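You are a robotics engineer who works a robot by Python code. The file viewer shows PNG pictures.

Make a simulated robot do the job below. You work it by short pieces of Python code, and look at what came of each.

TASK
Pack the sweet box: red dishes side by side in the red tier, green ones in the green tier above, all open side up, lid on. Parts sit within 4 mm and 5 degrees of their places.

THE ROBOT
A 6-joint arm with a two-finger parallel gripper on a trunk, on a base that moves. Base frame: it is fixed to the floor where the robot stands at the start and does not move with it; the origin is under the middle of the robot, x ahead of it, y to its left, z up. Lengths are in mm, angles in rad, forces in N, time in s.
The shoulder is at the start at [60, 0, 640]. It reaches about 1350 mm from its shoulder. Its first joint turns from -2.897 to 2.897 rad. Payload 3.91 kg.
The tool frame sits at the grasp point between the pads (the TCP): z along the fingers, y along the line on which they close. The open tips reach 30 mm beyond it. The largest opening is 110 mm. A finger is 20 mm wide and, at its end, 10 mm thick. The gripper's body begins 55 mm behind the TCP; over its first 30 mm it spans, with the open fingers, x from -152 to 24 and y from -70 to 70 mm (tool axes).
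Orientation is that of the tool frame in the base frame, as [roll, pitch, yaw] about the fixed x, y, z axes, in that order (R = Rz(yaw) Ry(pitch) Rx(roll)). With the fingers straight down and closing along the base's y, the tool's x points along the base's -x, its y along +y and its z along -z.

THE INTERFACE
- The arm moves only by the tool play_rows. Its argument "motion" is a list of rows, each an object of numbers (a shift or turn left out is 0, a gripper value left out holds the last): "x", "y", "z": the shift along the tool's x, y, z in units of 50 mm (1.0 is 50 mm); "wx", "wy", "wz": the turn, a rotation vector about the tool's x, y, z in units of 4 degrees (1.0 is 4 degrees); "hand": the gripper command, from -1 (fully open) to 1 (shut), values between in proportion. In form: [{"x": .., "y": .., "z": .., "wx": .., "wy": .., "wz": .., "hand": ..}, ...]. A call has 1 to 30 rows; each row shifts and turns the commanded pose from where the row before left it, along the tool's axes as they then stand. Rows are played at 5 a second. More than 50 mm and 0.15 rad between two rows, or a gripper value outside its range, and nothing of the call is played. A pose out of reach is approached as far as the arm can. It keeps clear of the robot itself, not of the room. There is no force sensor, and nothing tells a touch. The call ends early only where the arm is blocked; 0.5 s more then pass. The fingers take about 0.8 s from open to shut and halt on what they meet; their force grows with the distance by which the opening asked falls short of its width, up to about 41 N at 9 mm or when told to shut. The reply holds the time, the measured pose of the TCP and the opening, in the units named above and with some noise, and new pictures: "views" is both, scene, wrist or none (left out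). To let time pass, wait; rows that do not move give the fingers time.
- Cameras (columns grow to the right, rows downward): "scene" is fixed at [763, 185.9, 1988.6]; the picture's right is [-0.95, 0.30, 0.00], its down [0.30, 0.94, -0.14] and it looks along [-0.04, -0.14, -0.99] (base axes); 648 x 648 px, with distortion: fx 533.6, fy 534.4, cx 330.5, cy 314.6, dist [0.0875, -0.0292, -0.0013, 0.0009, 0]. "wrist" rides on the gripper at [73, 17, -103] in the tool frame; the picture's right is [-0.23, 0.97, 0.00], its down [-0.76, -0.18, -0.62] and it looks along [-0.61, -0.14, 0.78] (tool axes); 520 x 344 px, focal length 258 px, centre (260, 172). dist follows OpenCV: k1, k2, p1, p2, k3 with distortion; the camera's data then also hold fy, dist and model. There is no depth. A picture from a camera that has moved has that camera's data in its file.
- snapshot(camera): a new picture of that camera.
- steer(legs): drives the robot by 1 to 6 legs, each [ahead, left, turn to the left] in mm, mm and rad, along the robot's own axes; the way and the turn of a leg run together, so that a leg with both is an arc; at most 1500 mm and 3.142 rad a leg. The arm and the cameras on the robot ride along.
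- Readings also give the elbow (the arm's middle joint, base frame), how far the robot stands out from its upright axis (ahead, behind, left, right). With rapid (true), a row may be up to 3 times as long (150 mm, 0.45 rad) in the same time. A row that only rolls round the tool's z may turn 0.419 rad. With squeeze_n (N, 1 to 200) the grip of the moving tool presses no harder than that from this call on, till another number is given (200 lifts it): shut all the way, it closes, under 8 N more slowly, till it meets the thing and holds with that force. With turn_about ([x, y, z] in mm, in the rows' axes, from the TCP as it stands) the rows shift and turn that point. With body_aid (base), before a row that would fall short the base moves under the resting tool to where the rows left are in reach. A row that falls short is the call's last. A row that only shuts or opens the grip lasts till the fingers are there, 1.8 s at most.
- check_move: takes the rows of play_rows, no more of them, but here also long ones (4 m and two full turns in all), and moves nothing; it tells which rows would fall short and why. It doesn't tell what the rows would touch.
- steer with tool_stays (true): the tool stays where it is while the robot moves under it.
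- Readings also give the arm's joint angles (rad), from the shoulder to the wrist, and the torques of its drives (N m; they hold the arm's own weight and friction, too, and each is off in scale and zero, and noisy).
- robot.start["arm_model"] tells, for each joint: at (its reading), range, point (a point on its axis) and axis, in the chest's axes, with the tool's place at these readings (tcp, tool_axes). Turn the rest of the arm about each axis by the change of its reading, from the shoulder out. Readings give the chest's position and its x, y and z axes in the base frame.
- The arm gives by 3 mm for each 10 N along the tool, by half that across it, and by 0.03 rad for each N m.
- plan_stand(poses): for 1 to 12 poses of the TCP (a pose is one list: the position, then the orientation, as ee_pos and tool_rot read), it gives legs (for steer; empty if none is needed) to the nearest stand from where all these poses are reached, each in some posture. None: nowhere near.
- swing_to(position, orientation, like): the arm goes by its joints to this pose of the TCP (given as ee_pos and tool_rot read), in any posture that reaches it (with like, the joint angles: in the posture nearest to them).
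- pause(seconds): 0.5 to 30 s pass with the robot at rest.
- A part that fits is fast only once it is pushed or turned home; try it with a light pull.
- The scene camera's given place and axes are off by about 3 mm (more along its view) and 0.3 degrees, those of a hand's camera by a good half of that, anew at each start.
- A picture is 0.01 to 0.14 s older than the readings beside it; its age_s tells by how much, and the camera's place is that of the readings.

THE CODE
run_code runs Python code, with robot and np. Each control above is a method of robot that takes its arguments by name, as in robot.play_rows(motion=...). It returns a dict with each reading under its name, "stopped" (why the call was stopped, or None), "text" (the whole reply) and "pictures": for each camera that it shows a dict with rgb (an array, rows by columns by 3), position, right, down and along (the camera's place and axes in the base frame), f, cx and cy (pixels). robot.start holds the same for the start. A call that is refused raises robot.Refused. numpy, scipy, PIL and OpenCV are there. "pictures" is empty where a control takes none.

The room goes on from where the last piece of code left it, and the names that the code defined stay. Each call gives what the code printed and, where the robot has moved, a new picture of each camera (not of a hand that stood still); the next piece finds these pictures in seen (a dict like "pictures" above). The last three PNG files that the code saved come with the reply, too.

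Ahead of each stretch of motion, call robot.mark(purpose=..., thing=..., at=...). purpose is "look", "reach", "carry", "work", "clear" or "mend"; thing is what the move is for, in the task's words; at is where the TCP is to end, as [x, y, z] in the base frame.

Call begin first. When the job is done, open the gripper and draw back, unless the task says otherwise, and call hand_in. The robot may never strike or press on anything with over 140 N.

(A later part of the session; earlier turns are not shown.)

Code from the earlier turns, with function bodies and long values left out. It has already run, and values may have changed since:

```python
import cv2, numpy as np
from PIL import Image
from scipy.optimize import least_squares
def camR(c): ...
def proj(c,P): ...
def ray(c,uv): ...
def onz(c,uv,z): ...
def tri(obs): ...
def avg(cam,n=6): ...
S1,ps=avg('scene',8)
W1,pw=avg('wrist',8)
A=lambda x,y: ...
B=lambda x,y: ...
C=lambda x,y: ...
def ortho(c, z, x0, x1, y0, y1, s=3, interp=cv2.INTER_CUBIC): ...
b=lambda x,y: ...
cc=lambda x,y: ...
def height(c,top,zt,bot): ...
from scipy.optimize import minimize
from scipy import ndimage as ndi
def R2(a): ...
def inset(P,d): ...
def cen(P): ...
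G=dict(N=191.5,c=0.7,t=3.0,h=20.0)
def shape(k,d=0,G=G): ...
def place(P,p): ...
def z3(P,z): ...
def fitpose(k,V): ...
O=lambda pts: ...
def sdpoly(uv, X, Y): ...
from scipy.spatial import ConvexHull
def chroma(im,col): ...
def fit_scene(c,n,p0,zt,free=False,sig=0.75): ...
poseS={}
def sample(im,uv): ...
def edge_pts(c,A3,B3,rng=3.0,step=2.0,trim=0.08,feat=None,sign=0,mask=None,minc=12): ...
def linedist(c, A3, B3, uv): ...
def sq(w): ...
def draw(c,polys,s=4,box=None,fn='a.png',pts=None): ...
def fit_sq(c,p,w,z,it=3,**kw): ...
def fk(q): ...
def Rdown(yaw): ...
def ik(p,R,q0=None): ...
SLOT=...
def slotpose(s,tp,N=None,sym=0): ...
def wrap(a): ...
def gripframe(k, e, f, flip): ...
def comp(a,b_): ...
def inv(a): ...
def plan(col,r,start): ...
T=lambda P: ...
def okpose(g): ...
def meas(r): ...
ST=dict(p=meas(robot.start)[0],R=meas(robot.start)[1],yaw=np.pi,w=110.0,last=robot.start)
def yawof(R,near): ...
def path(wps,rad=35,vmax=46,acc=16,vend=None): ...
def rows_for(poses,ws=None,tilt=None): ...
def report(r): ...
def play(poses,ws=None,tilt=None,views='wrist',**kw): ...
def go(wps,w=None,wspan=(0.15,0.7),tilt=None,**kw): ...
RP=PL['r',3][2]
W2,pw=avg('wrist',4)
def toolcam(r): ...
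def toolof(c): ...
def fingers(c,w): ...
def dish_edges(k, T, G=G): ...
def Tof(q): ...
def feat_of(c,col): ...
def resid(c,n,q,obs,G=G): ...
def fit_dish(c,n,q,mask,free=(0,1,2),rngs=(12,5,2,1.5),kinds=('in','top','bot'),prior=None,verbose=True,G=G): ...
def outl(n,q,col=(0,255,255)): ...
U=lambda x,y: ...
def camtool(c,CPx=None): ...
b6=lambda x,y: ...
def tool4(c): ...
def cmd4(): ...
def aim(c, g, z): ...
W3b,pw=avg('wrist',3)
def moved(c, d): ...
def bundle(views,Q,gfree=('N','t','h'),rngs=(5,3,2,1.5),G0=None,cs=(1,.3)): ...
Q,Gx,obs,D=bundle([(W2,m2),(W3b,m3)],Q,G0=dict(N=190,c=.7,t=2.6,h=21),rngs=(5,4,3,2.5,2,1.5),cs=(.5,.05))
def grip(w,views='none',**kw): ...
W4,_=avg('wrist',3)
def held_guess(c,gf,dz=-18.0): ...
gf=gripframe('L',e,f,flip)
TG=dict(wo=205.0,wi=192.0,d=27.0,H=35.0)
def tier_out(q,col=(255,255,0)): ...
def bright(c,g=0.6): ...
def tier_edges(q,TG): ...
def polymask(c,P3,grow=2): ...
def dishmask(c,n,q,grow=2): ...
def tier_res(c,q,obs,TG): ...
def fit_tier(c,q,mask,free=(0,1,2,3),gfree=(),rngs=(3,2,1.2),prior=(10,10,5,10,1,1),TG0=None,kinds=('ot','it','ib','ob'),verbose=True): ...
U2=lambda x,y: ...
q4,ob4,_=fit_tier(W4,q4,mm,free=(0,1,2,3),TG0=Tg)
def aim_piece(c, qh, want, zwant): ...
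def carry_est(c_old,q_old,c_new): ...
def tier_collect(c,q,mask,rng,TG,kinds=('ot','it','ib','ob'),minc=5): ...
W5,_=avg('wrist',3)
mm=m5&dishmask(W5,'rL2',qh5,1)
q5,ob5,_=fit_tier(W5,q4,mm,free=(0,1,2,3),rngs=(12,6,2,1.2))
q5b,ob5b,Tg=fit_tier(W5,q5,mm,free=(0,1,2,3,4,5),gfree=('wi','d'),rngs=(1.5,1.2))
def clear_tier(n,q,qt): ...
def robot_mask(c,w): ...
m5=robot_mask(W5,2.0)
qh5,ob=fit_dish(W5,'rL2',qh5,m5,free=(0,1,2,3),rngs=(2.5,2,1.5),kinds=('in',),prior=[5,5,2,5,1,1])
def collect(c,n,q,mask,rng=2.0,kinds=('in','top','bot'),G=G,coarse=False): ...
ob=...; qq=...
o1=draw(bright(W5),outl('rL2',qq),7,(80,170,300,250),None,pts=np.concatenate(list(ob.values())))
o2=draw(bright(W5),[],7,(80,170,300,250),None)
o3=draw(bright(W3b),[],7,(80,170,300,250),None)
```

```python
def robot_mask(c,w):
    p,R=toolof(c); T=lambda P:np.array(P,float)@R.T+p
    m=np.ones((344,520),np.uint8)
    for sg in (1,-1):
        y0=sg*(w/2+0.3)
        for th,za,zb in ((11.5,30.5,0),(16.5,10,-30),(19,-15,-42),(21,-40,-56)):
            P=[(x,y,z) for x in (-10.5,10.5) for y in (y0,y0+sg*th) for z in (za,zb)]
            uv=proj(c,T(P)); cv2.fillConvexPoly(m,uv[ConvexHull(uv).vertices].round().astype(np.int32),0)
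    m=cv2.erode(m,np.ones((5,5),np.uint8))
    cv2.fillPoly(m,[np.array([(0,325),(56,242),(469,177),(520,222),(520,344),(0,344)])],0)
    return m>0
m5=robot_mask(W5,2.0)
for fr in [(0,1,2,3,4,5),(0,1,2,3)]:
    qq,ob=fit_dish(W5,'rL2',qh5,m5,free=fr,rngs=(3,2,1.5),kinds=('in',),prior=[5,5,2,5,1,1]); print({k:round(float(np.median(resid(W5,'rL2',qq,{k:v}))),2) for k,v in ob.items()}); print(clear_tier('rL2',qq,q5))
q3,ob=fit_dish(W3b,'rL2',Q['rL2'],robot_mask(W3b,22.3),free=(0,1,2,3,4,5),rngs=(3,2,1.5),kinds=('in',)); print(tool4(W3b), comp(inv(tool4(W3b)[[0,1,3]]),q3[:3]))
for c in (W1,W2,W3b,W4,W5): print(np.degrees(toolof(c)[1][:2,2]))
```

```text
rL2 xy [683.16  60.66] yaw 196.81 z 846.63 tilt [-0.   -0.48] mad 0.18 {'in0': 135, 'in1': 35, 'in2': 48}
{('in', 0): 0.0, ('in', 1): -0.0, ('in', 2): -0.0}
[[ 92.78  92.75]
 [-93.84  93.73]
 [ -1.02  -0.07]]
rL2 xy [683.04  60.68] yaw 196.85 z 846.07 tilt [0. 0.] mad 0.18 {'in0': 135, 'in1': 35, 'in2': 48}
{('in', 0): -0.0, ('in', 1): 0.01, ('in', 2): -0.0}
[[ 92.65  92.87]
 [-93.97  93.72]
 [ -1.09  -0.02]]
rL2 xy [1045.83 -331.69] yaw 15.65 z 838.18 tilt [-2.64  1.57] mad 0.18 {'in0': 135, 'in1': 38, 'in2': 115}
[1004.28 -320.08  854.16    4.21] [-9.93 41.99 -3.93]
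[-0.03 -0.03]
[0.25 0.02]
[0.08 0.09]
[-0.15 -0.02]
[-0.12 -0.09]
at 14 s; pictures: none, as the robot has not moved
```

```python
from scipy.optimize import linprog
def layout_local(s): return slotpose(s,np.zeros(3))
def adjacency():
    A=[]; S=list(SLOT)
    for a in S:
        Va=np.array(SLOT[a],float)-2
        for j in range(len(Va)):
            p,q=Va[j],Va[(j+1)%len(Va)]; d=(q-p)/np.linalg.norm(q-p); nrm=np.array([d[1],-d[0]])
            if abs(abs(p@nrm)-2)<1e-6 and abs(nrm).max()>.999: A.append((a,j,'wall',None,nrm))
            for b_ in S:
                if S.index(b_)<=S.index(a): continue
                Vb=np.array(SLOT[b_],float)-2
                for k in range(len(Vb)):
                    u,v=Vb[k],Vb[(k+1)%len(Vb)]
                    if abs((u-p)@nrm)<1e-6 and abs((v-p)@nrm)<1e-6 and min((q-p)@d,max((u-p)@d,(v-p)@d))-max(0,min((u-p)@d,(v-p)@d))>.01: A.append((a,j,b_,k,nrm))
    return A
ADJ=adjacency()
def local_poly(s,p): return place(shape(s[0]),p)
def gaps(L):
    # L: slot -> pose in the layout frame; smallest gap over the shared stretch of each pair of edges
    out={}
    for a,j,b_,k,nrm in ADJ:
        if a not in L: continue
        Va=local_poly(a,L[a]); ea=Va[[j,(j+1)%len(Va)]]
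        if b_=='wall': out[a,'wall%d'%j]=TG['wi']/2-ea@nrm; continue
        if b_ not in L: continue
        Vb=local_poly(b_,L[b_]); eb=Vb[[k,(k+1)%len(Vb)]]; d=np.array([-nrm[1],nrm[0]])
        lo,hi=max((ea@d).min(),(eb@d).min()),min((ea@d).max(),(eb@d).max())
        f=lambda e:np.interp([lo,hi],np.sort(e@d),(e@nrm)[np.argsort(e@d)])
        out[a,b_]=f(eb)-f(ea)
    return out
WT={'L1':.3,'L2':.45,'P':.6,'M':.6,'T2':.6,'T1':.9,'Q':1.2}
def solve_layout(fixed,order,WT=WT):
    free=[s for s in order if s not in fixed]; L0={s:layout_local(s) for s in free}; L0.update(fixed)
    def cons(x):
        L=dict(L0)
        for i,s in enumerate(free): L[s]=L0[s]+np.r_[x[3*i:3*i+2],x[3*i+2]*.01]
        g=gaps(L); v=[];w=[]
        for (a,b_),gg in g.items():
            late=a if b_.startswith('wall') else max(a,b_,key=order.index)
            if a in fixed and (b_ in fixed or b_.startswith('wall')): continue
            if late in fixed: late=a if a not in fixed else b_
            v+=list(gg); w+=[WT[late]]*2
        for s in free:
            V=local_poly(s,L[s]); v+=list((TG['wi']/2-np.abs(V)).min(1)); w+=[WT[s]]*len(V)
        return np.array(v),np.array(w),L
    n=3*len(free); v0,w,_=cons(np.zeros(n)); J=np.array([(cons(np.eye(n)[i]*.05)[0]-v0)/.05 for i in range(n)]).T
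    s=minimize(lambda x:np.log(np.exp(-4*(v0+J@x)/w).sum())+.05*(x[2::3]**2).sum(),np.zeros(n),method='BFGS')
    return cons(s.x)[2]
ORD=[x[0] for x in RP]; print(ORD)
L=solve_layout({},ORD)
for s in ORD: print(s,(L[s]-layout_local(s))*[1,1,57.3])
print({k:v.round(1).tolist() for k,v in gaps(L).items()})
```

```text
['L1', 'L2', 'P', 'T2', 'M', 'T1', 'Q']
L1 [-1.26 -0.5   0.  ]
L2 [-3.1   0.91 -0.01]
P [-0.7  -0.58 -0.12]
T2 [ 0.35  3.99 -0.  ]
M [ 0.23 -0.3  -0.03]
T1 [ 0.18 -0.03 -0.07]
Q [-0.11  2.04 -0.03]
{('L1', 'wall0'): [0.8, 0.8], ('L1', 'P'): [1.7, 1.8], ('L1', 'T1'): [2.0, 2.1], ('L1', 'L2'): [1.1, 1.1], ('L2', 'wall0'): [1.2, 1.1], ('L2', 'T2'): [1.7, 1.7], ('L2', 'Q'): [2.7, 2.7], ('P', 'wall0'): [1.6, 1.4], ('P', 'M'): [1.8, 1.7], ('P', 'T1'): [2.0, 2.0], ('M', 'Q'): [3.3, 3.3], ('M', 'wall1'): [1.8, 1.7], ('M', 'wall2'): [1.8, 1.8], ('T1', 'Q'): [2.7, 2.7], ('T2', 'wall0'): [1.7, 1.7], ('T2', 'Q'): [3.1, 3.1]}
at 14 s; pictures: none, as the robot has not moved
```

```python
def tier_frame(qt,r): return np.r_[qt[:2],qt[2]+r*np.pi/2]
def to_local(qt,r,q): p=comp(inv(tier_frame(qt,r)),np.array(q[:3])); return p
qh5=qq; qt=(q5+q5b)/2
want=comp(tier_frame(qt,3),L['L1']); tg=aim_piece(W5,qh5,want,qt[3]-TG['d']+G['h']-0.3); print(tg-cmd4())
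r=go([(tg[0],tg[1],tg[2]+5,tg[3]),tg],rad=3,vmax=8,acc=5)
W6a=r['pictures']['wrist']
robot.mark(purpose='clear',thing='red large triangle dish',at=[float(tg[0]),float(tg[1]),900])
r=grip(13,views='wrist'); W6=r['pictures']['wrist']; m6=robot_mask(W6,13)
qd,ob=fit_dish(W6,'rL2',carry_est(W5,qh5,W6),m6,free=(0,1,2,3),rngs=(3,2,1.5),kinds=('in',),prior=[5,5,2,2,1,1])
q6,ob6,_=fit_tier(W6,qt,m6&dishmask(W6,'rL2',qd,1),free=(0,1,2,3),rngs=(6,2,1.2))
print(qd[3]-q6[3],(to_local(q6,3,qd)-L['L1'])*[1,1,57.3],gaps({'L1':to_local(q6,3,qd)}))
draw(bright(W6),outl('rL2',qd)+tier_out(q6),3,(40,0,520,260),'a.png');
```

```text
[ -0.23   2.26 -10.97   0.  ]
t 14.7 pos [723.6  50.  859.1] err [-0.59 -1.73  8.59] rot err deg [-0.12  0.02 -0.08] w 1.9 stopped None tq [0.39, -23.74, -0.06, -13.82, 1.08, -0.06, -0.29]
t 15.6 pos [724.1  52.6 851. ] err [-0.09  0.87  0.49] rot err deg [-0.12  0.02  0.03] w 12.9 stopped None tq [2.63, -33.04, -0.97, -20.29, 0.43, -0.01, -0.27]
rL2 xy [681.06  63.5 ] yaw 196.72 z 834.70 tilt [0. 0.] mad 0.18 {'in0': 135, 'in2': 97}
tier xy [701.02   2.  ] yaw 16.97 z 845.13 tilt [0.32 0.05] {} {'ot0': (7, -0.02), 'ot1': (98, -0.09), 'ot2': (149, 0.15), 'it1': (103, 0.11), 'it2': (139, -0.4), 'ib0': (10, 0.23)}
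-10.42468140501137 [-0.06 -0.64 -0.25] {('L1', 'wall0'): array([1.14, 0.33])}
at 16 s; pictures: scene, wrist, a.png
```

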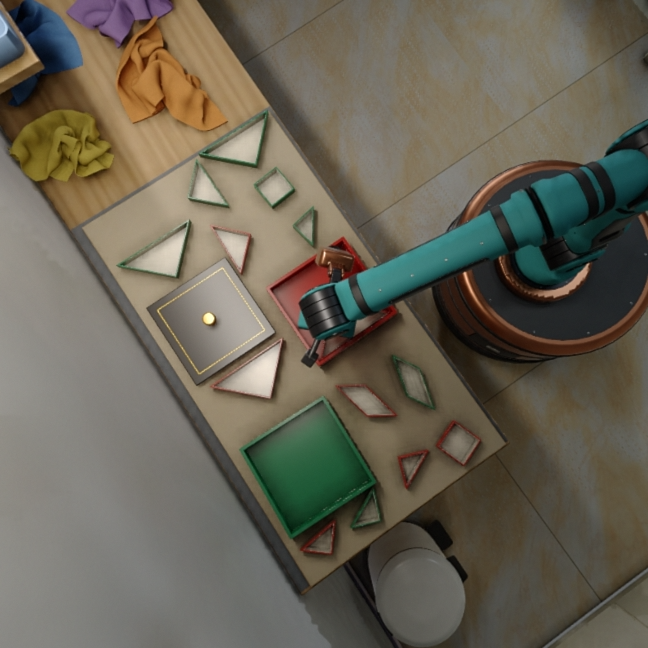

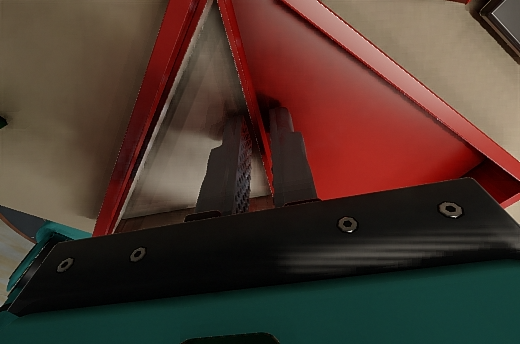

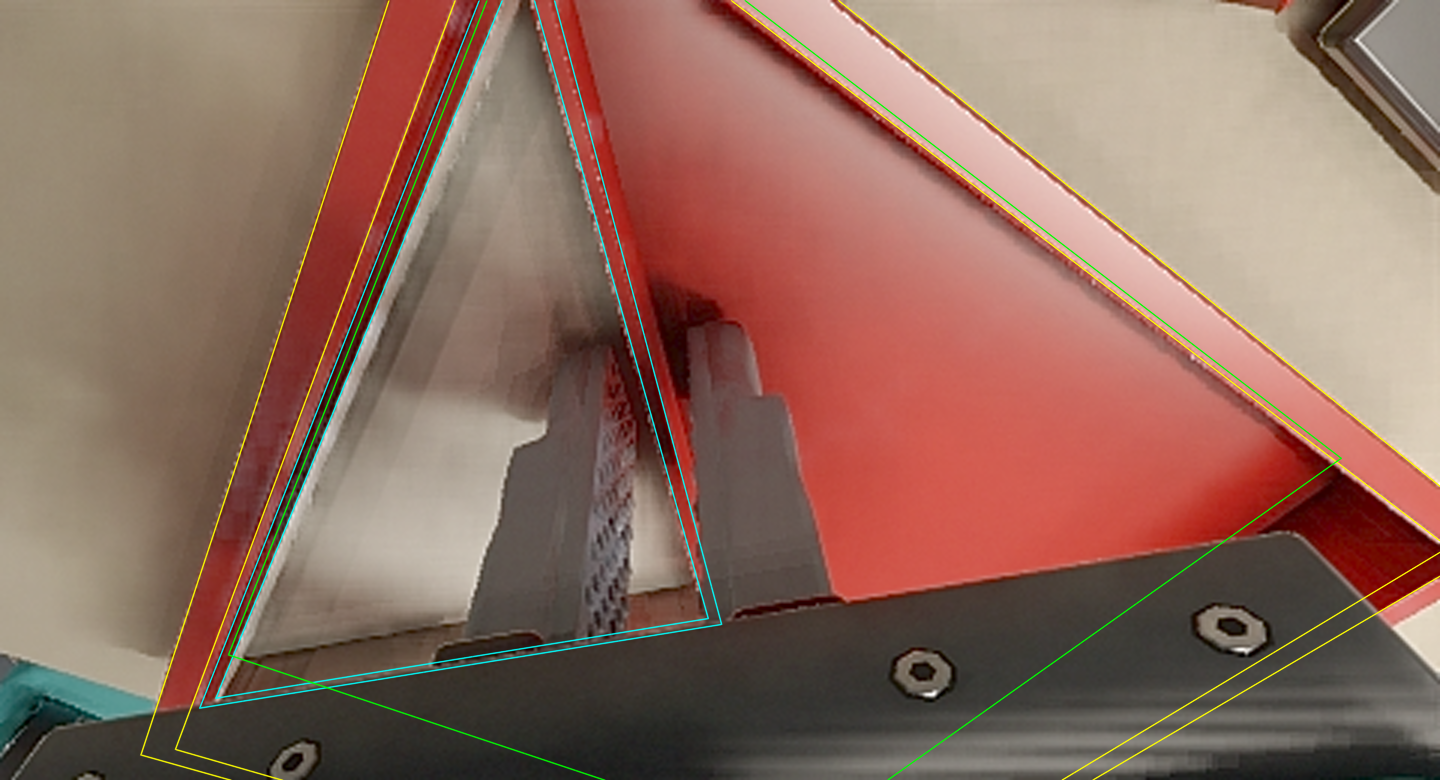

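```python
V=lambda x,y:np.array([(x+.5)/4-.5+60,(y+.5)/4-.5])
man={('ot',2):np.array([V(430,5),V(340,290),V(240,600),V(130,940)]),('it',0):np.array([V(1806,682),V(1700,750)]),('ot',0):np.array([V(1838,697),V(1718,768)]),
     ('it',1):np.array([V(935,0),V(1806,682)]),('ot',1):np.array([V(1062,0),V(1838,630)])}
s=least_squares(lambda q:tier_res(W5,q,man,TG),[701,2,np.radians(17),847]); print(s.x,np.degrees(s.x[2]),s.fun)
mm=m5&dishmask(W5,'rL2',qh5,1)
q5,ob5,_=fit_tier(W5,s.x,mm,free=(0,1,2,3),rngs=(1.5,1.2))
q5b,ob5,Tg=fit_tier(W5,q5,mm,free=(0,1,2,3,4,5),gfree=('wi','d'),rngs=(1.5,1.2))
draw(bright(W5),outl('rL2',qh5)+tier_out(q5),4,(60,0,520,260),'a.png',pts=np.concatenate(list(ob5.values())));
W6,_=avg('wrist',3)
o1=draw(bright(W6a),[],3,(40,0,520,260),None);o2=draw(bright(W6),[],3,(40,0,520,260),None)
Image.fromarray(np.vstack([o1,o2])).save('b.png'); print(tool4(W5),tool4(W6a),tool4(W6))
```

```text
[702.38   0.45   0.3  847.92] 17.106978539501338 [ 0.7  -0.07 -0.4  -0.7   0.03  0.    0.41 -0.47  0.65 -1.09 -0.16  0.33]
tier xy [702.29   0.6 ] yaw 17.04 z 847.81 tilt [0. 0.] {} {'ot0': (12, 0.22), 'ot1': (138, -0.08), 'ot2': (155, -0.08), 'it0': (7, 0.22), 'it1': (151, 0.2), 'it2': (137, 0.04), 'ib0': (22, -0.66)}
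tier xy [702.3    0.51] yaw 17.04 z 847.82 tilt [ 0.18 -0.13] {'wi': 192.89, 'd': 30.2} {'ot0': (12, 0.03), 'ot1': (130, 0.0), 'ot2': (152, 0.03), 'it0': (7, -0.03), 'it1': (157, -0.02), 'it2': (140, -0.05), 'ib0': (22, -0.0)}
[725.13  48.92 864.88   1.08] [723.88  50.6  860.51   1.08] [724.72  52.95 853.51   1.08]
at 16 s; pictures: a.png, b.png
```

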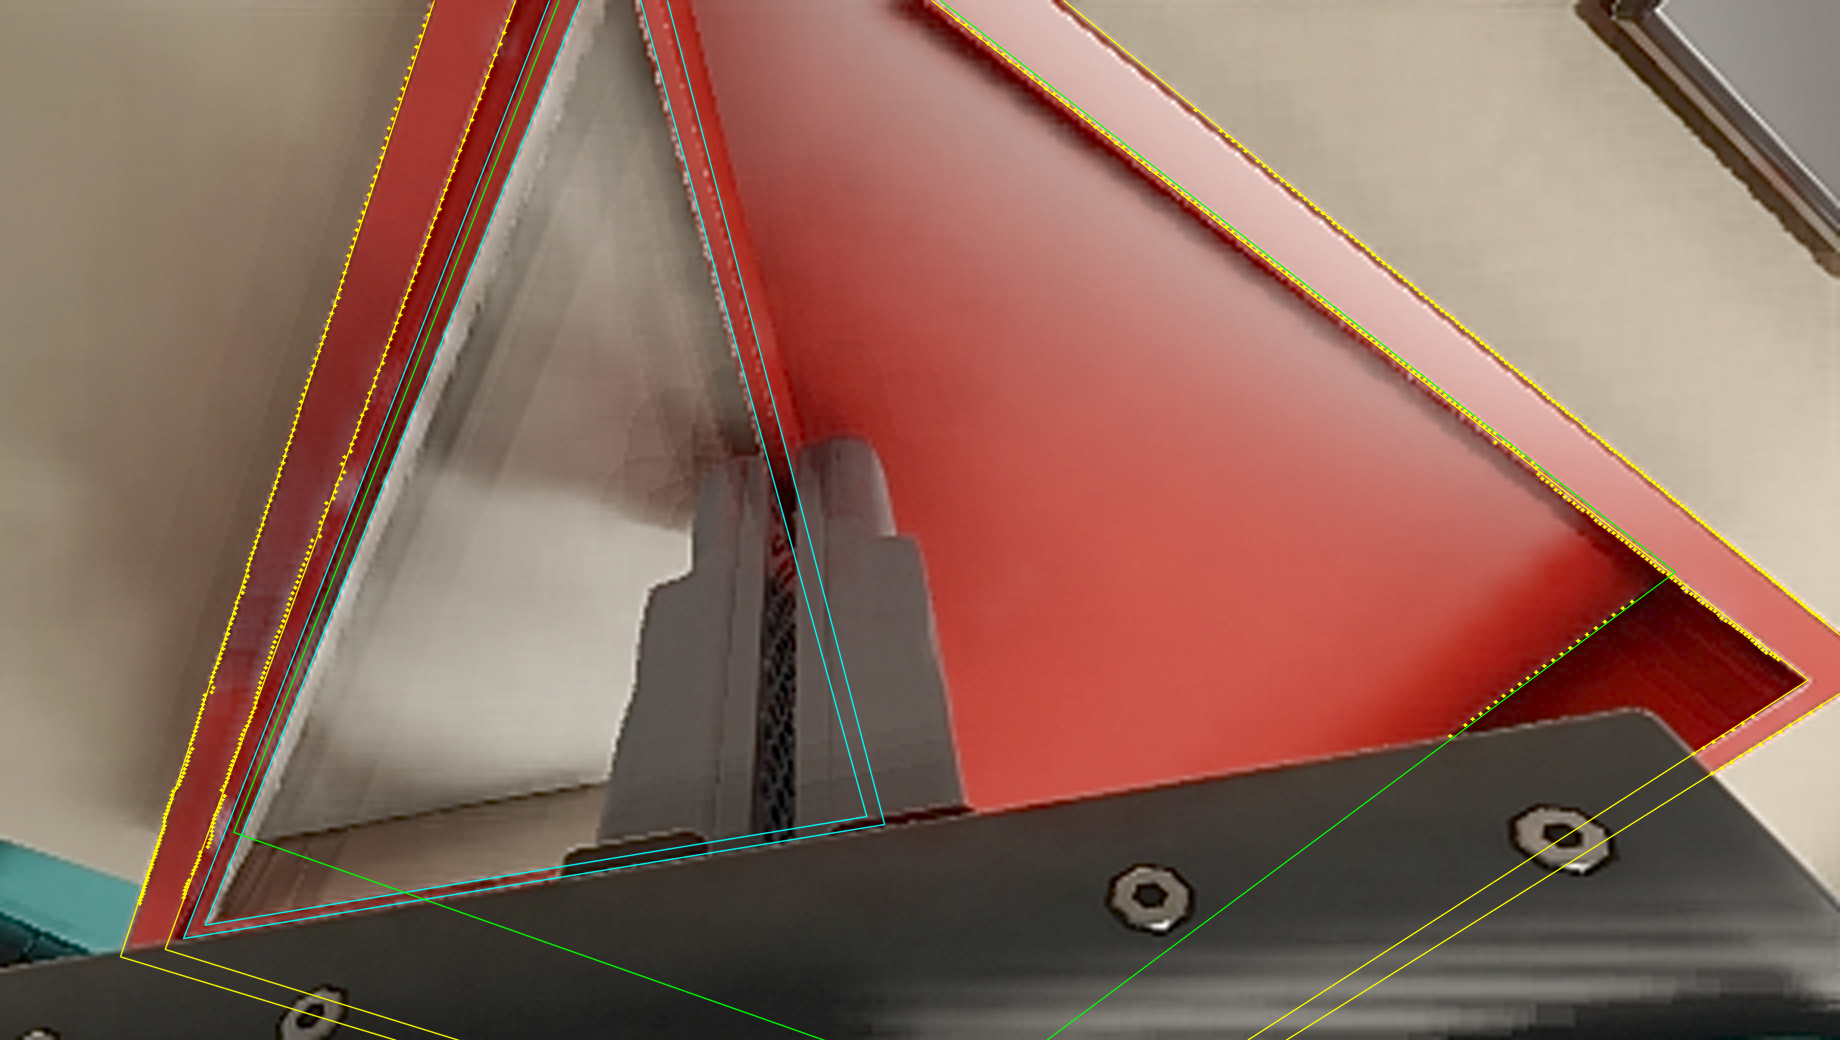

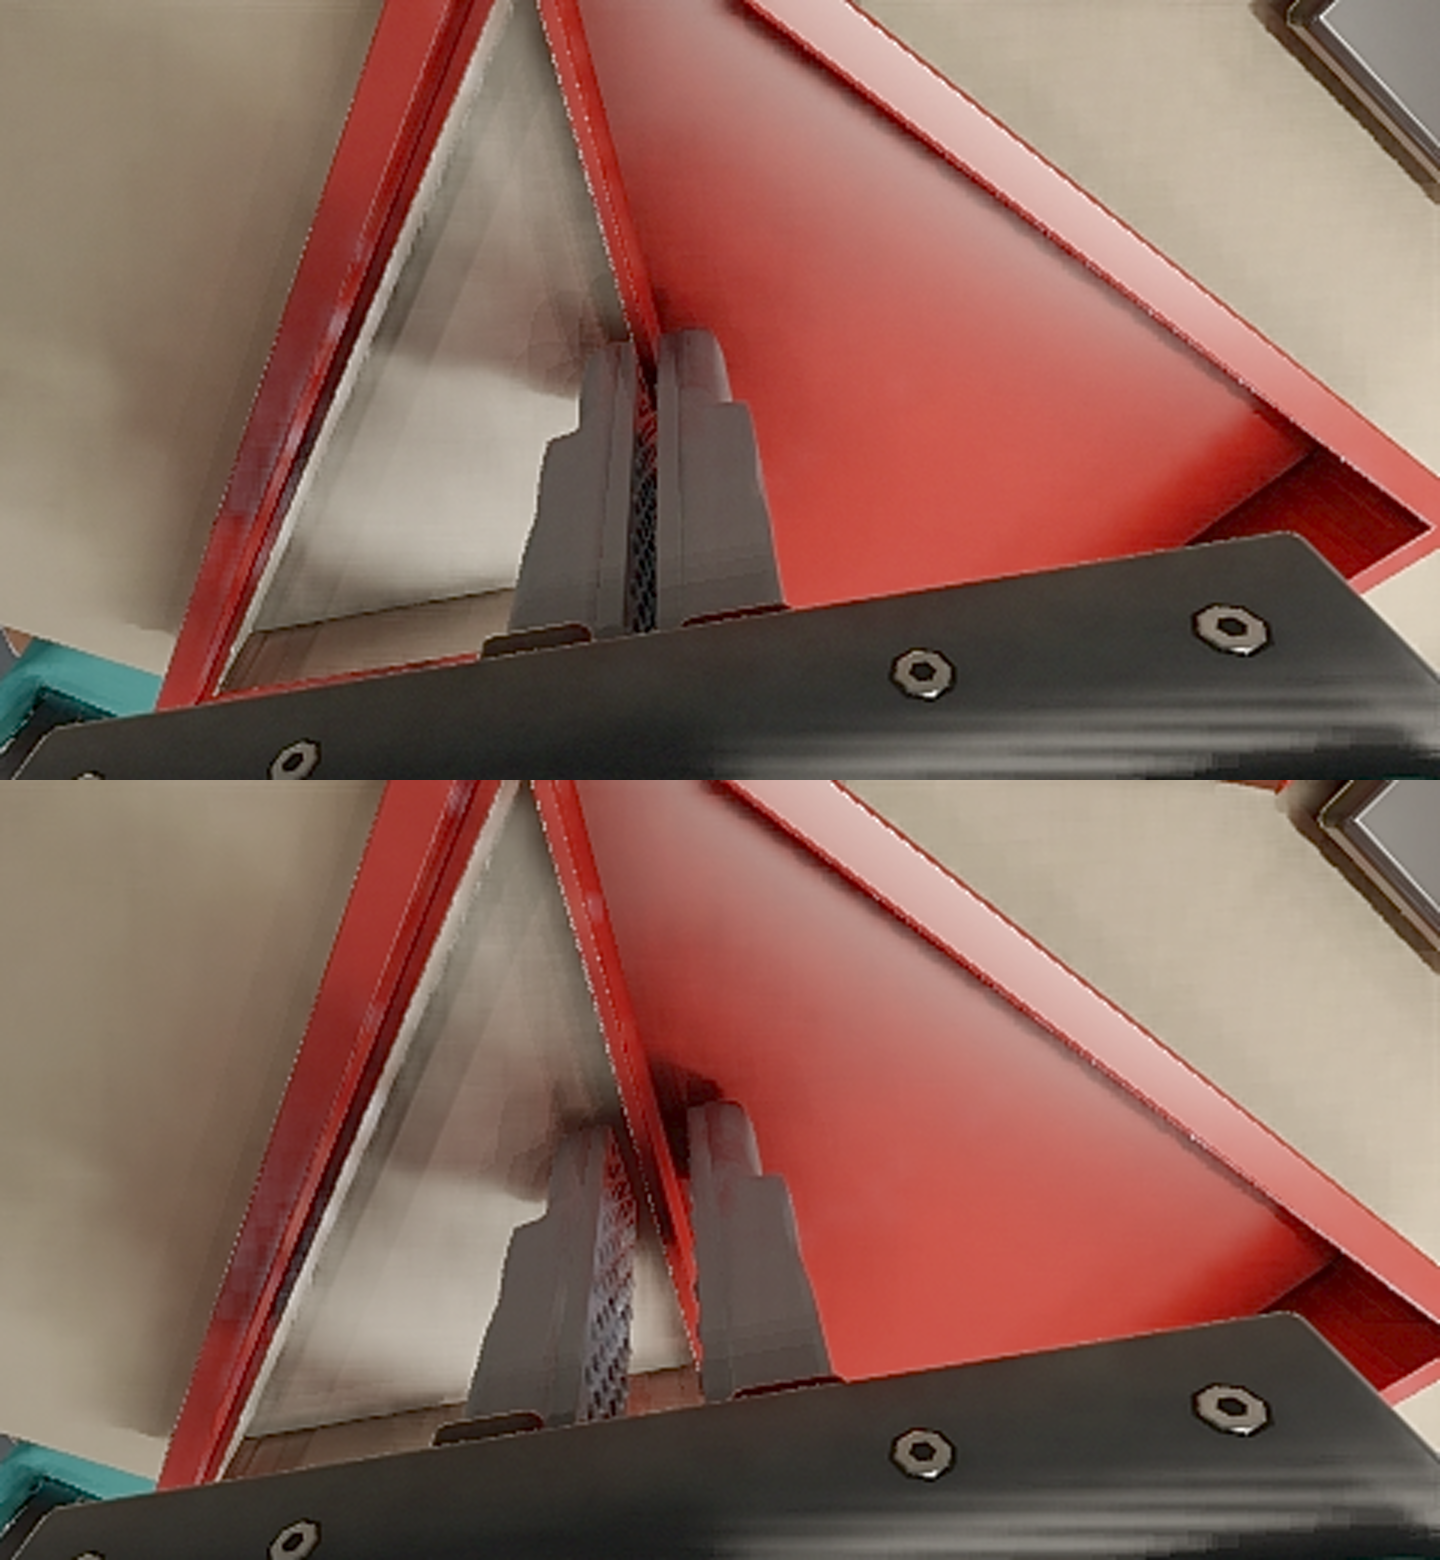

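```python
TG.update(wi=192.85,d=30.1)
def dish_edges(k,T,G=G):
    o=shape(k,0,G); i_=shape(k,G['t'],G); n=len(o); out=[]
    for j in range(n):
        f=lambda S,z:(T(np.r_[S[j],z]),T(np.r_[S[(j+1)%n],z]))
        out+=[(('in',j),f(i_,0)),(('top',j),f(o,0)),(('bot',j),f(o,-G['h']))]
    return dict(out)
def floor_line(c,n,q,j,guess=18,mask=None):
    # depth of the dark seam between inner wall j and the dish floor
    T=Tof(q); S=shape(n[1],G['t']); ds=np.arange(guess-9,guess+9,.1); g=c['rgb'].astype(float).mean(2)[...,None]; sc=[]
    for d in ds:
        P=T(z3(np.linspace(S[j],S[(j+1)%len(S)],60)[4:-4],-d)); uv=proj(c,P); ui=np.clip(uv.round().astype(int),0,[519,343]); ok=mask[ui[:,1],ui[:,0]]
        sc.append(np.mean((sample(g,uv+[0,1.5])+sample(g,uv-[0,1.5])-2*sample(g,uv))[ok]) if ok.sum()>4 else 0)
    return ds[np.argmax(sc)],max(sc)
print('W5 floor',floor_line(W5,'rL2',qh5,1,mask=m5))
for c,w in ((W6a,2),(W6,13)):
    m=robot_mask(c,w); g0=carry_est(W5,qh5,c)
    qd,ob=fit_dish(c,'rL2',g0,m,free=(0,1,2,3),rngs=(3,2,1.5),kinds=('in',),prior=[5,5,2,2,1,1])
    print('floor',floor_line(c,'rL2',qd,1,mask=m))
    qt,obt,_=fit_tier(c,q5,m&dishmask(c,'rL2',qd,1),free=(0,1,2,3),rngs=(2.5,2,1.2))
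    print(qd[3]-qt[3],gaps({'L1':to_local(qt,3,qd)}))
    for dz in (2,4,6):
        q_,_=fit_dish(c,'rL2',np.r_[qd[:3],qd[3]+dz],m,free=(0,1,2),rngs=(4,3,2,1.5),kinds=('in',),verbose=False); print(dz,q_[3]-qt[3],floor_line(c,'rL2',q_,1,mask=m),gaps({'L1':to_local(qt,3,q_)}))
draw(bright(c),outl('rL2',qd)+tier_out(qt),3,(40,0,520,260),'a.png');
```

```text
W5 floor (np.float64(19.69999999999996), np.float64(41.92029346481451))
rL2 xy [681.9   62.41] yaw 196.80 z 842.14 tilt [0. 0.] mad 0.18 {'in0': 135, 'in1': 35, 'in2': 48}
floor (np.float64(19.69999999999996), np.float64(42.23540800884995))
tier xy [700.88   1.2 ] yaw 16.99 z 847.33 tilt [0. 0.] {} {'ot0': (10, 0.06), 'ot1': (109, -0.02), 'ot2': (153, 0.21), 'it0': (7, 0.06), 'it1': (155, 0.13), 'it2': (134, -0.17), 'ib0': (19, -0.2)}
-5.190776026290337 {('L1', 'wall0'): array([1.68, 1.07])}
2 -3.1907760262903366 (np.float64(21.699999999999953), np.float64(42.404198579771766)) {('L1', 'wall0'): array([1.91, 1.28])}
4 -1.1907760262903366 (np.float64(23.699999999999946), np.float64(42.389665844204856)) {('L1', 'wall0'): array([2.12, 1.48])}
6 0.8092239737096634 (np.float64(25.69999999999994), np.float64(43.062975724526254)) {('L1', 'wall0'): array([2.34, 1.69])}
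rL2 xy [681.06  63.5 ] yaw 196.72 z 834.70 tilt [0. 0.] mad 0.18 {'in0': 135, 'in2': 97}
floor (np.float64(11.399999999999991), np.float64(43.286612938027254))
tier xy [701.69  -0.39] yaw 16.92 z 846.93 tilt [0. 0.] {} {'ot0': (5, 0.14), 'ot1': (117, -0.04), 'ot2': (16, 0.05), 'it0': (6, 0.14), 'it1': (146, 0.03), 'ib0': (10, -0.39)}
-12.225260993385405 {('L1', 'wall0'): array([-1.34, -2.  ])}
2 -10.225260993385405 (np.float64(13.499999999999984), np.float64(43.751611160161744)) {('L1', 'wall0'): array([-1.15, -1.8 ])}
4 -8.225260993385405 (np.float64(15.399999999999977), np.float64(43.58064192076)) {('L1', 'wall0'): array([-0.94, -1.6 ])}
6 -6.225260993385405 (np.float64(17.39999999999997), np.float64(43.37625517093853)) {('L1', 'wall0'): array([-0.75, -1.4 ])}
at 16 s; pictures: a.png
```

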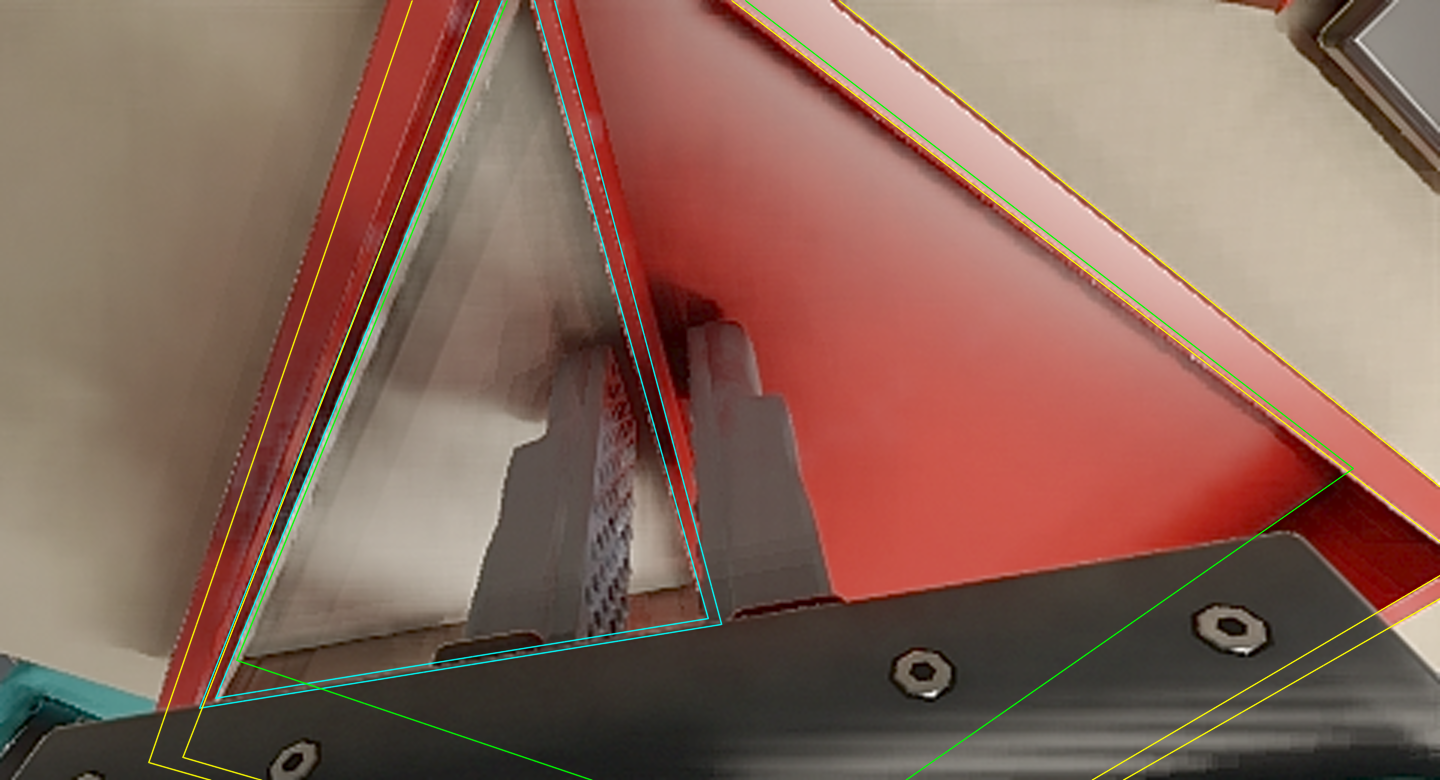

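```python
SEAT=-5.0
def gradimgs(F,sig=1.0): return np.stack([ndi.gaussian_filter(F,sig,order=(0,1)),ndi.gaussian_filter(F,sig,order=(1,0))],-1)
def search(c,segs,mask,rxy=6,rz=4,step=.75,zstep=1.0,center=(0,0,0)):
    # segs: (A,B,gradient image,sign,saturation)
    P=[];Nn=[];I=[];Wt=[]; R=camR(c)
    for i,(A_,B_,gi,sg,sat) in enumerate(segs):
        Q_=np.linspace(A_,B_,int(np.linalg.norm(B_-A_)/2.5)+3)[1:-1]; Q_=Q_[(Q_-c['position'])@R[2]>30]
        if len(Q_)<3: continue
        uv=proj(c,Q_); ok=(uv[:,0]>4)&(uv[:,0]<515)&(uv[:,1]>4)&(uv[:,1]<339); ui=np.clip(uv.round().astype(int),0,[519,343]); ok&=mask[ui[:,1],ui[:,0]]
        if ok.sum()<3: continue
        d=uv[-1]-uv[0]; d/=np.linalg.norm(d); idx=np.where(ok)[0]; idx=idx[np.linspace(0,len(idx)-1,min(len(idx),16)).astype(int)]
        P.append((Q_[idx],np.array([-d[1],d[0]]),gi,sg,sat,np.sqrt(min(ok.sum(),30))))
    g=np.arange(-rxy,rxy+.01,step); gz=np.arange(-rz,rz+.01,zstep) if rz else np.zeros(1); D=np.stack(np.meshgrid(g,g,gz,indexing='ij'),-1).reshape(-1,3)+center; S=np.zeros(len(D))
    for Q_,nr,gi,sg,sat,w in P:
        uv=proj(c,(Q_[None]+D[:,None]).reshape(-1,3)); gn=gi@nr if gi.ndim==3 else np.linalg.norm(gi@nr,axis=2)
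        v=ndi.map_coordinates(gn,[uv[:,1],uv[:,0]],order=1,mode='constant').reshape(len(D),-1); v=np.maximum(v*sg,0) if sg else np.abs(v)
        S+=w*(v/(v+sat)).mean(1)
    S-=0.002*((D-center)**2).sum(1); return D[S.argmax()],S.max()/max(1e-9,sum(p[-1] for p in P))
def feats(c):
    if '_f' not in c or c['_f'][0] is not c['rgb']:
        im=255*(c['rgb']/255.)**.7
        c['_f']=(c['rgb'],dict(r=gradimgs(-chroma(c['rgb'],'r')),g=gradimgs(-chroma(c['rgb'],'g')),rgb=np.stack([gradimgs(im[...,k]) for k in range(3)],2)))
    return c['_f'][1]
def dish_segs(c,n,q,outer=True):
    E=dish_edges(n[1],Tof(q)); F=feats(c)[n[0]]; S=[]
    for (kind,j),(A_,B_) in E.items():
        At,Bt=E['top',j]; d=Bt-At; outn=np.array([d[1],-d[0],0]); outn/=np.linalg.norm(outn); v=c['position']-(At+Bt)/2; ang=np.degrees(np.arcsin(v@outn/np.linalg.norm(v)))
        if kind=='in': S.append((A_,B_,F,-1,.15))
        elif outer and ((kind=='top' and ang<8) or (kind=='bot' and ang>20)): S.append((A_,B_,F,1,.15))
    return S
def tier_segs(c,q):
    S=[]; F=feats(c)
    for (kind,j),(A_,B_) in tier_edges(q,TG).items():
        d=B_-A_; outn=np.array([d[1],-d[0],0]); outn/=np.linalg.norm(outn); v=c['position']-(A_+B_)/2; ang=np.degrees(np.arcsin(v@outn/np.linalg.norm(v)))
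        if kind=='ot' and ang<5: S.append((A_,B_,F[TG.get('col','r')],1,.1))
        if kind in('it','ot'): S.append((A_,B_,F['rgb'],0,8))
    return S
def find_dish(c,n,q,mask,rxy=13,rz=4,outer=True,pz=2):
    q=np.r_[q,np.zeros(6-len(q))]
    d,sc=search(c,dish_segs(c,n,q,outer),mask,rxy,rz,1.0,2.0); q2=q.copy(); q2[[0,1,3]]+=d; print('search',d,round(sc,2))
    return fit_dish(c,n,q2,mask,free=(0,1,2,3),rngs=(3,2,1.5),kinds=('in','top') if outer else ('in',),prior=[5,5,3,pz,1,1])
m=robot_mask(W6,13); qd=np.r_[qd[:3],842.6,0,0]; qd,_=fit_dish(W6,'rL2',qd,m,rngs=(4,3,2,1.5),kinds=('in',))
mm=m&dishmask(W6,'rL2',qd,1); d_,sc=search(W6,tier_segs(W6,q5),mm,5,3,.5,.5); print(d_,sc)
qt,obt,_=fit_tier(W6,q5+[d_[0],d_[1],0,d_[2],0,0],mm,rngs=(1.5,1.2)); PLACED={'L1':('rL2',to_local(qt,3,qd))}; print(gaps({'L1':PLACED['L1'][1]}),(PLACED['L1'][1]-L['L1'])*[1,1,57.3])
QT=np.r_[702.0,1.0,np.radians(17.0),847.8,0,0]
def scenepose(n,z=836):
    p=poseS[n].copy(); p[:2]=S1['position'][:2]+(p[:2]-S1['position'][:2])*(1988.6-z)/(1988.6-828); return p
def reach(item,name,zlift=905,zh=893,w=20,off=(0,0),via=None):
    s,n,e,f,sym,flip,a,bb=item; g=comp(scenepose(n)+[*off,0],gripframe(s[0],e,f,flip)); g[2]=a[2]+wrap(g[2]-a[2]); c4=cmd4()
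    robot.mark(purpose='reach',thing=name,at=[float(g[0]),float(g[1]),853.0])
    wps=[(c4[0],c4[1],zlift,c4[3])]+(via or [])+[(g[0],g[1],max(zh+8,min(zlift,915)),g[2]),(g[0],g[1],zh,g[2])]
    r=go(wps,w=w,wspan=(.35,.8),rad=[22]+[40]*len(via or [])+[8])
    c=r['pictures']['wrist']; m=robot_mask(c,r['width'])
    q,ob=find_dish(c,n,np.r_[scenepose(n)+[*off,0],836],m); print('vs scene',q[:2]-scenepose(n)[:2],np.degrees(q[2]-poseS[n][2]))
    draw(bright(c,.8),outl(n,q),3,(0,0,520,260),'a.png'); return c,q
c,q=reach(RP[1],'second red large triangle dish')
```

```text
rL2 xy [682.17  63.02] yaw 196.72 z 842.60 tilt [0. 0.] mad 0.18 {'in0': 135, 'in2': 94}
[-1.  1.  0.] 0.7119058983834258
tier xy [701.11   1.5 ] yaw 16.92 z 848.19 tilt [0. 0.] {} {'ot0': (5, -0.02), 'ot1': (129, -0.06), 'ot2': (147, 0.16), 'it0': (6, 0.1), 'it1': (136, 0.23), 'it2': (126, -0.19), 'ib0': (9, -0.01)}
{('L1', 'wall0'): array([1.42, 0.76])} [ 0.22  0.29 -0.21]
t 17.6 pos [863.1 112.6 894.5] err [-0.92  0.53  1.5 ] rot err deg [-0.02 -0.16  0.22] w 20.0 stopped None tq [2.8, -45.47, -0.32, -21.51, 0.33, 0.05, -0.27]
search [-2.  2.  0.] 0.46
rL1 xy [904.88 103.04] yaw 16.79 z 835.61 tilt [0. 0.] mad 0.19 {'in0': 57, 'top0': 17, 'in1': 26, 'top1': 16, 'in2': 85, 'top2': 30}
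vs scene [-1.91  1.92] 0.299752655103195
at 18 s; pictures: scene, wrist, a.png
```

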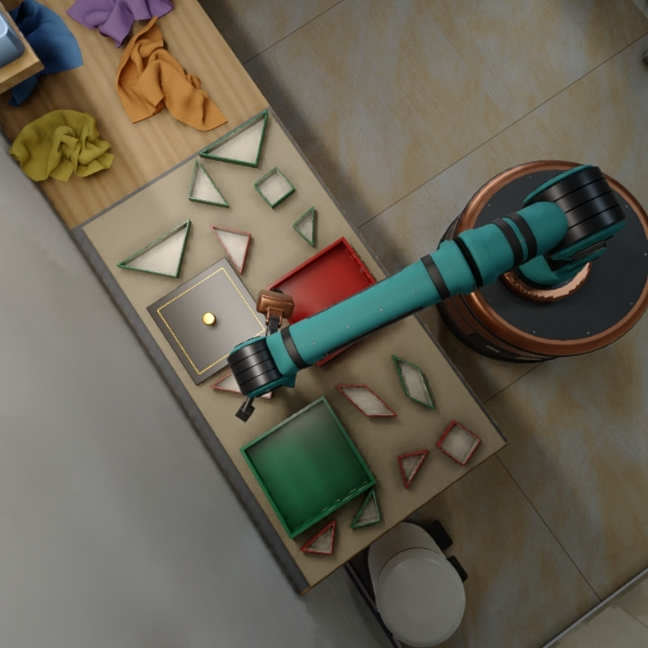

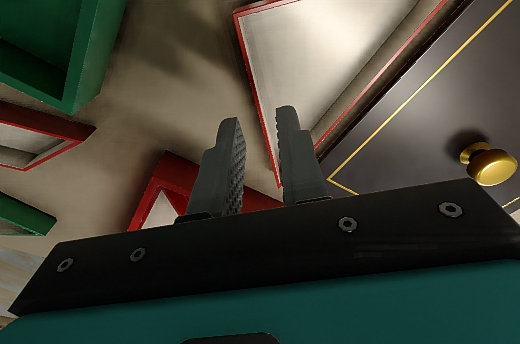

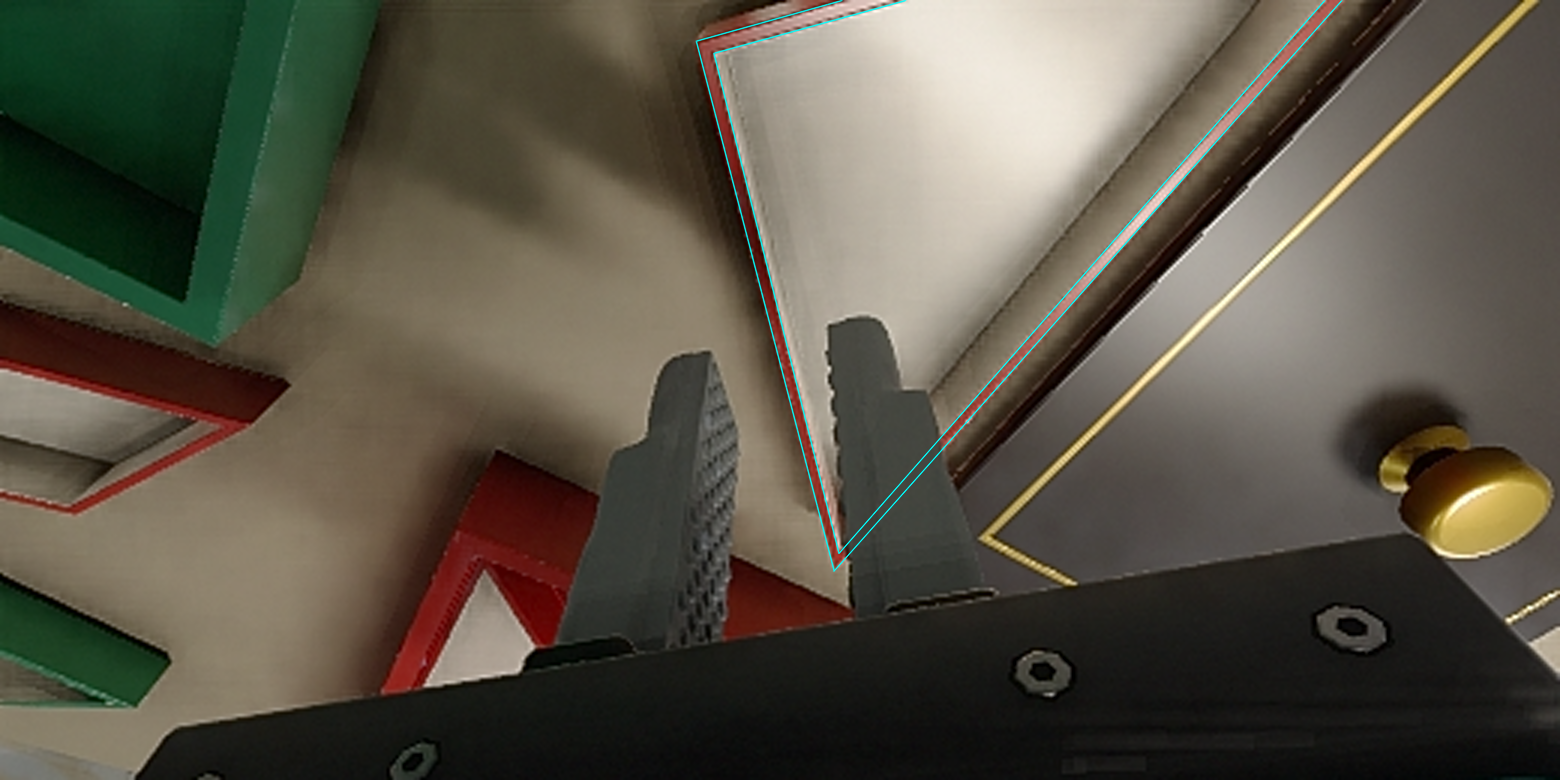

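```python
VIEWS={'lid1':c}
H={}
def pick(item,c,q,depth=12,w=0):
    s,n,e,f,sym,flip,a,bb=item; gf=gripframe(s[0],e,f,flip); g=comp(q[:3],gf); tg=aim(c,g,q[3]+30-depth); print('corr',tg-cmd4())
    r=go([(tg[0],tg[1],tg[2]+depth+8,tg[3]),tg],rad=8,vmax=25,acc=12); H['pre']=r['pictures']['wrist']
    r=grip(w); H.update(item=item,gf=gf,dz=-(30-depth)); return r
def carry(item,name,rot,ztravel=908,zh=895,via=None):
    s,n,e,f,sym,flip,a,bb=item; c4=cmd4()
    Lx=solve_layout({k:v[1] for k,v in PLACED.items()},ORD); H['L']=Lx
    p=Lx[s].copy(); p[2]+=slotpose(s,np.zeros(3),sym=sym)[2]-layout_local(s)[2]; H['dsym']=p[2]-Lx[s][2]
    gt=comp(comp(tier_frame(QT,rot),p),H['gf']); gt[2]=bb[2]+wrap(gt[2]-bb[2])
    robot.mark(purpose='carry',thing=name,at=[float(gt[0]),float(gt[1]),float(QT[3]+SEAT-H['dz'])])
    r=go([(c4[0],c4[1],ztravel,c4[3])]+(via or [])+[(gt[0],gt[1],ztravel,gt[2]),(gt[0],gt[1],zh,gt[2])],rad=[20]+[40]*len(via or [])+[10])
    return r
def placed_q(qt,rot,s): 
    return np.r_[comp(tier_frame(qt,rot),PLACED[s][1]),qt[3]+SEAT,0,0]
def measure(rot,c=None,held=True,show=True,w=None,upd=True,rxy=5,rz=3):
    global QT
    c=c or avg('wrist',2)[0]; m=robot_mask(c,ST['last']['width'] if w is None else w); polys=[]; pts=[]; qh=None
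    if held:
        s,n=H['item'][:2]
        qh,ob=find_dish(c,n,held_guess(c,H['gf'],H['dz']),m,rxy=3,rz=0,outer=False,pz=.7); polys+=outl(n,qh); pts+=list(ob.values())
        m=m&dishmask(c,n,qh,2)
    segs=tier_segs(c,QT)
    for k in PLACED: segs+=dish_segs(c,PLACED[k][0],placed_q(QT,rot,k),False)
    d,sc=search(c,segs,m,rxy,rz,.6,.75); qt=QT+[d[0],d[1],0,d[2],0,0]; print('assembly search',d,round(sc,2))
    # the tier's near wall hides parts of the dishes in it
    def inside(qt):
        mi=np.zeros((344,520),np.uint8); V_=Tof(qt)(z3(sq(TG['wi']-1),0)); Q_=np.concatenate([np.linspace(V_[i],V_[(i+1)%4],20) for i in range(4)]); Q_=Q_[(Q_-c['position'])@camR(c)[2]>15]
        uv=np.clip(proj(c,Q_),-3000,3000); cv2.fillConvexPoly(mi,uv[ConvexHull(uv).vertices].round().astype(np.int32),1); return mi>0
    ks=list(PLACED); dl=np.zeros((len(ks),3)); sc_=np.array([1,1,.01,1,.01,.01])
    for rg in (2,1.5,1.2):
        mi=m&inside(qt)
        def pq(qt,dl,i):
            p=PLACED[ks[i]][1]+dl[i]*[1,1,.01]; p=comp(tier_frame(qt,rot),p); dz=Tof(qt)(np.r_[R2(-qt[2])@(p[:2]-qt[:2]),0])[2]; return np.r_[p,dz+SEAT,qt[4:]]
        obt=tier_collect(c,qt,m,rg,TG,('ot','it','ob')); obd=[collect(c,PLACED[k][0],pq(qt,dl,i),mi,rg,('in',)) for i,k in enumerate(ks)]
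        def res(x):
            q_=qt+x[:6]*sc_; D_=dl+x[6:].reshape(-1,3)
            return np.concatenate([tier_res(c,q_,obt,TG)]+[resid(c,PLACED[k][0],pq(q_,D_,i),obd[i]) for i,k in enumerate(ks)])
        def pri(x):
            q_=qt+x[:6]*sc_; D_=dl+x[6:].reshape(-1,3); return np.r_[(q_-QT)/sc_/[2,2,.4,1.2,.25,.25],(D_/[.5,.5,.5]).ravel()]*.6
        rob=lambda r_:np.sign(r_)*np.sqrt(np.log1p((r_/.35)**2))*.35
        s_=least_squares(lambda x:np.r_[rob(res(x)),pri(x)],np.zeros(6+dl.size)); qt=qt+s_.x[:6]*sc_; dl=dl+s_.x[6:].reshape(-1,3)
    print('tier',qt[:2],'yaw %.2f z %.2f'%(np.degrees(qt[2]),qt[3]),'tilt',np.degrees(qt[4:]),{f'{k[0]}{k[1]}':(len(v),round(float(np.median(tier_res(c,qt,{k:v},TG))),1)) for k,v in obt.items()})
    for i,k in enumerate(ks):
        print('  ',k,'shift',dl[i],{f'{kk[1]}':(len(v),round(float(np.median(resid(c,PLACED[k][0],pq(qt,dl,i),{kk:v}))),1)) for kk,v in obd[i].items()}); polys+=outl(PLACED[k][0],pq(qt,dl,i),(0,128,255))[1:]; pts+=list(obd[i].values())
    if upd:
        for i,k in enumerate(ks): PLACED[k]=(PLACED[k][0],PLACED[k][1]+dl[i]*[1,1,.01])
        QT=np.r_[(QT[:4]+qt[:4])/2,0,0]
    if held:
        Lx=solve_layout({k:v[1] for k,v in PLACED.items()},ORD); H['L']=Lx; now=to_local(qt,rot,qh); now[2]-=H['dsym']; now[2]=Lx[s][2]+wrap(now[2]-Lx[s][2]); H['now']=now
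        Ln={k:v[1] for k,v in PLACED.items()}
        print('off target',(now-Lx[s])*[1,1,57.3],'above seat %.1f'%(qh[3]-qt[3]-SEAT))
        print('gaps now ',{k:v.round(1).tolist() for k,v in gaps({**Ln,s:now}).items() if s in k})
        print('gaps goal',{k:v.round(1).tolist() for k,v in gaps(Lx).items() if s in k and (k[1].startswith('wall') or all(x in PLACED or x==s for x in k))})
    if show: draw(bright(c,.65),polys+tier_out(qt)[:2],3,(0,0,520,260),'a.png')
    H.update(c=c,qh=qh,qt=qt); return qt
r=pick(RP[1],c,q)
r=carry(RP[1],'second red large triangle dish',3)
measure(3);
```

```text
corr [ -0.68   1.6  -41.99   0.  ]
t 18.9 pos [862.3 113.1 852.2] err [-1.04 -0.58  1.19] rot err deg [ 0.08 -0.21  0.21] w 20.0 stopped None tq [3.75, -45.86, -0.41, -20.76, 0.45, -0.08, -0.44]
t 20.0 pos [862.7 113.4 851.7] err [-0.64 -0.28  0.69] rot err deg [ 0.01 -0.11  0.21] w 2.2 stopped None tq [2.77, -47.48, -0.2, -22.44, 0.43, 0.13, -0.26]
t 23.6 pos [750.5 -22.  895.9] err [-1.68 -1.28  0.9 ] rot err deg [-0.08 -0.09  0.05] w 2.1 stopped None tq [3.26, -35.85, -0.84, -21.44, 0.52, -0.18, -0.38]
search [1. 3. 0.] 0.5
rL1 xy [762.36  26.72] yaw 107.03 z 879.73 tilt [0. 0.] mad 0.20 {'in0': 152, 'in1': 55, 'in2': 13}
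assembly search [-5. -2. -3.] 0.71
tier [701.91   1.73] yaw 16.96 z 846.62 tilt [ 0.07 -0.02] {'ot0': (102, -0.2), 'it0': (98, 0.0), 'it3': (4, 0.0)}
   L1 shift [0. 0. 0.] {}
off target [-3.85  0.79  0.12] above seat 38.1
gaps now  {('L1', 'L2'): [-0.7, -1.3], ('L2', 'wall0'): [0.2, 0.5]}
gaps goal {('L1', 'L2'): [1.4, 1.0], ('L2', 'wall0'): [1.2, 1.1]}
at 24 s; pictures: scene, wrist, a.png
```

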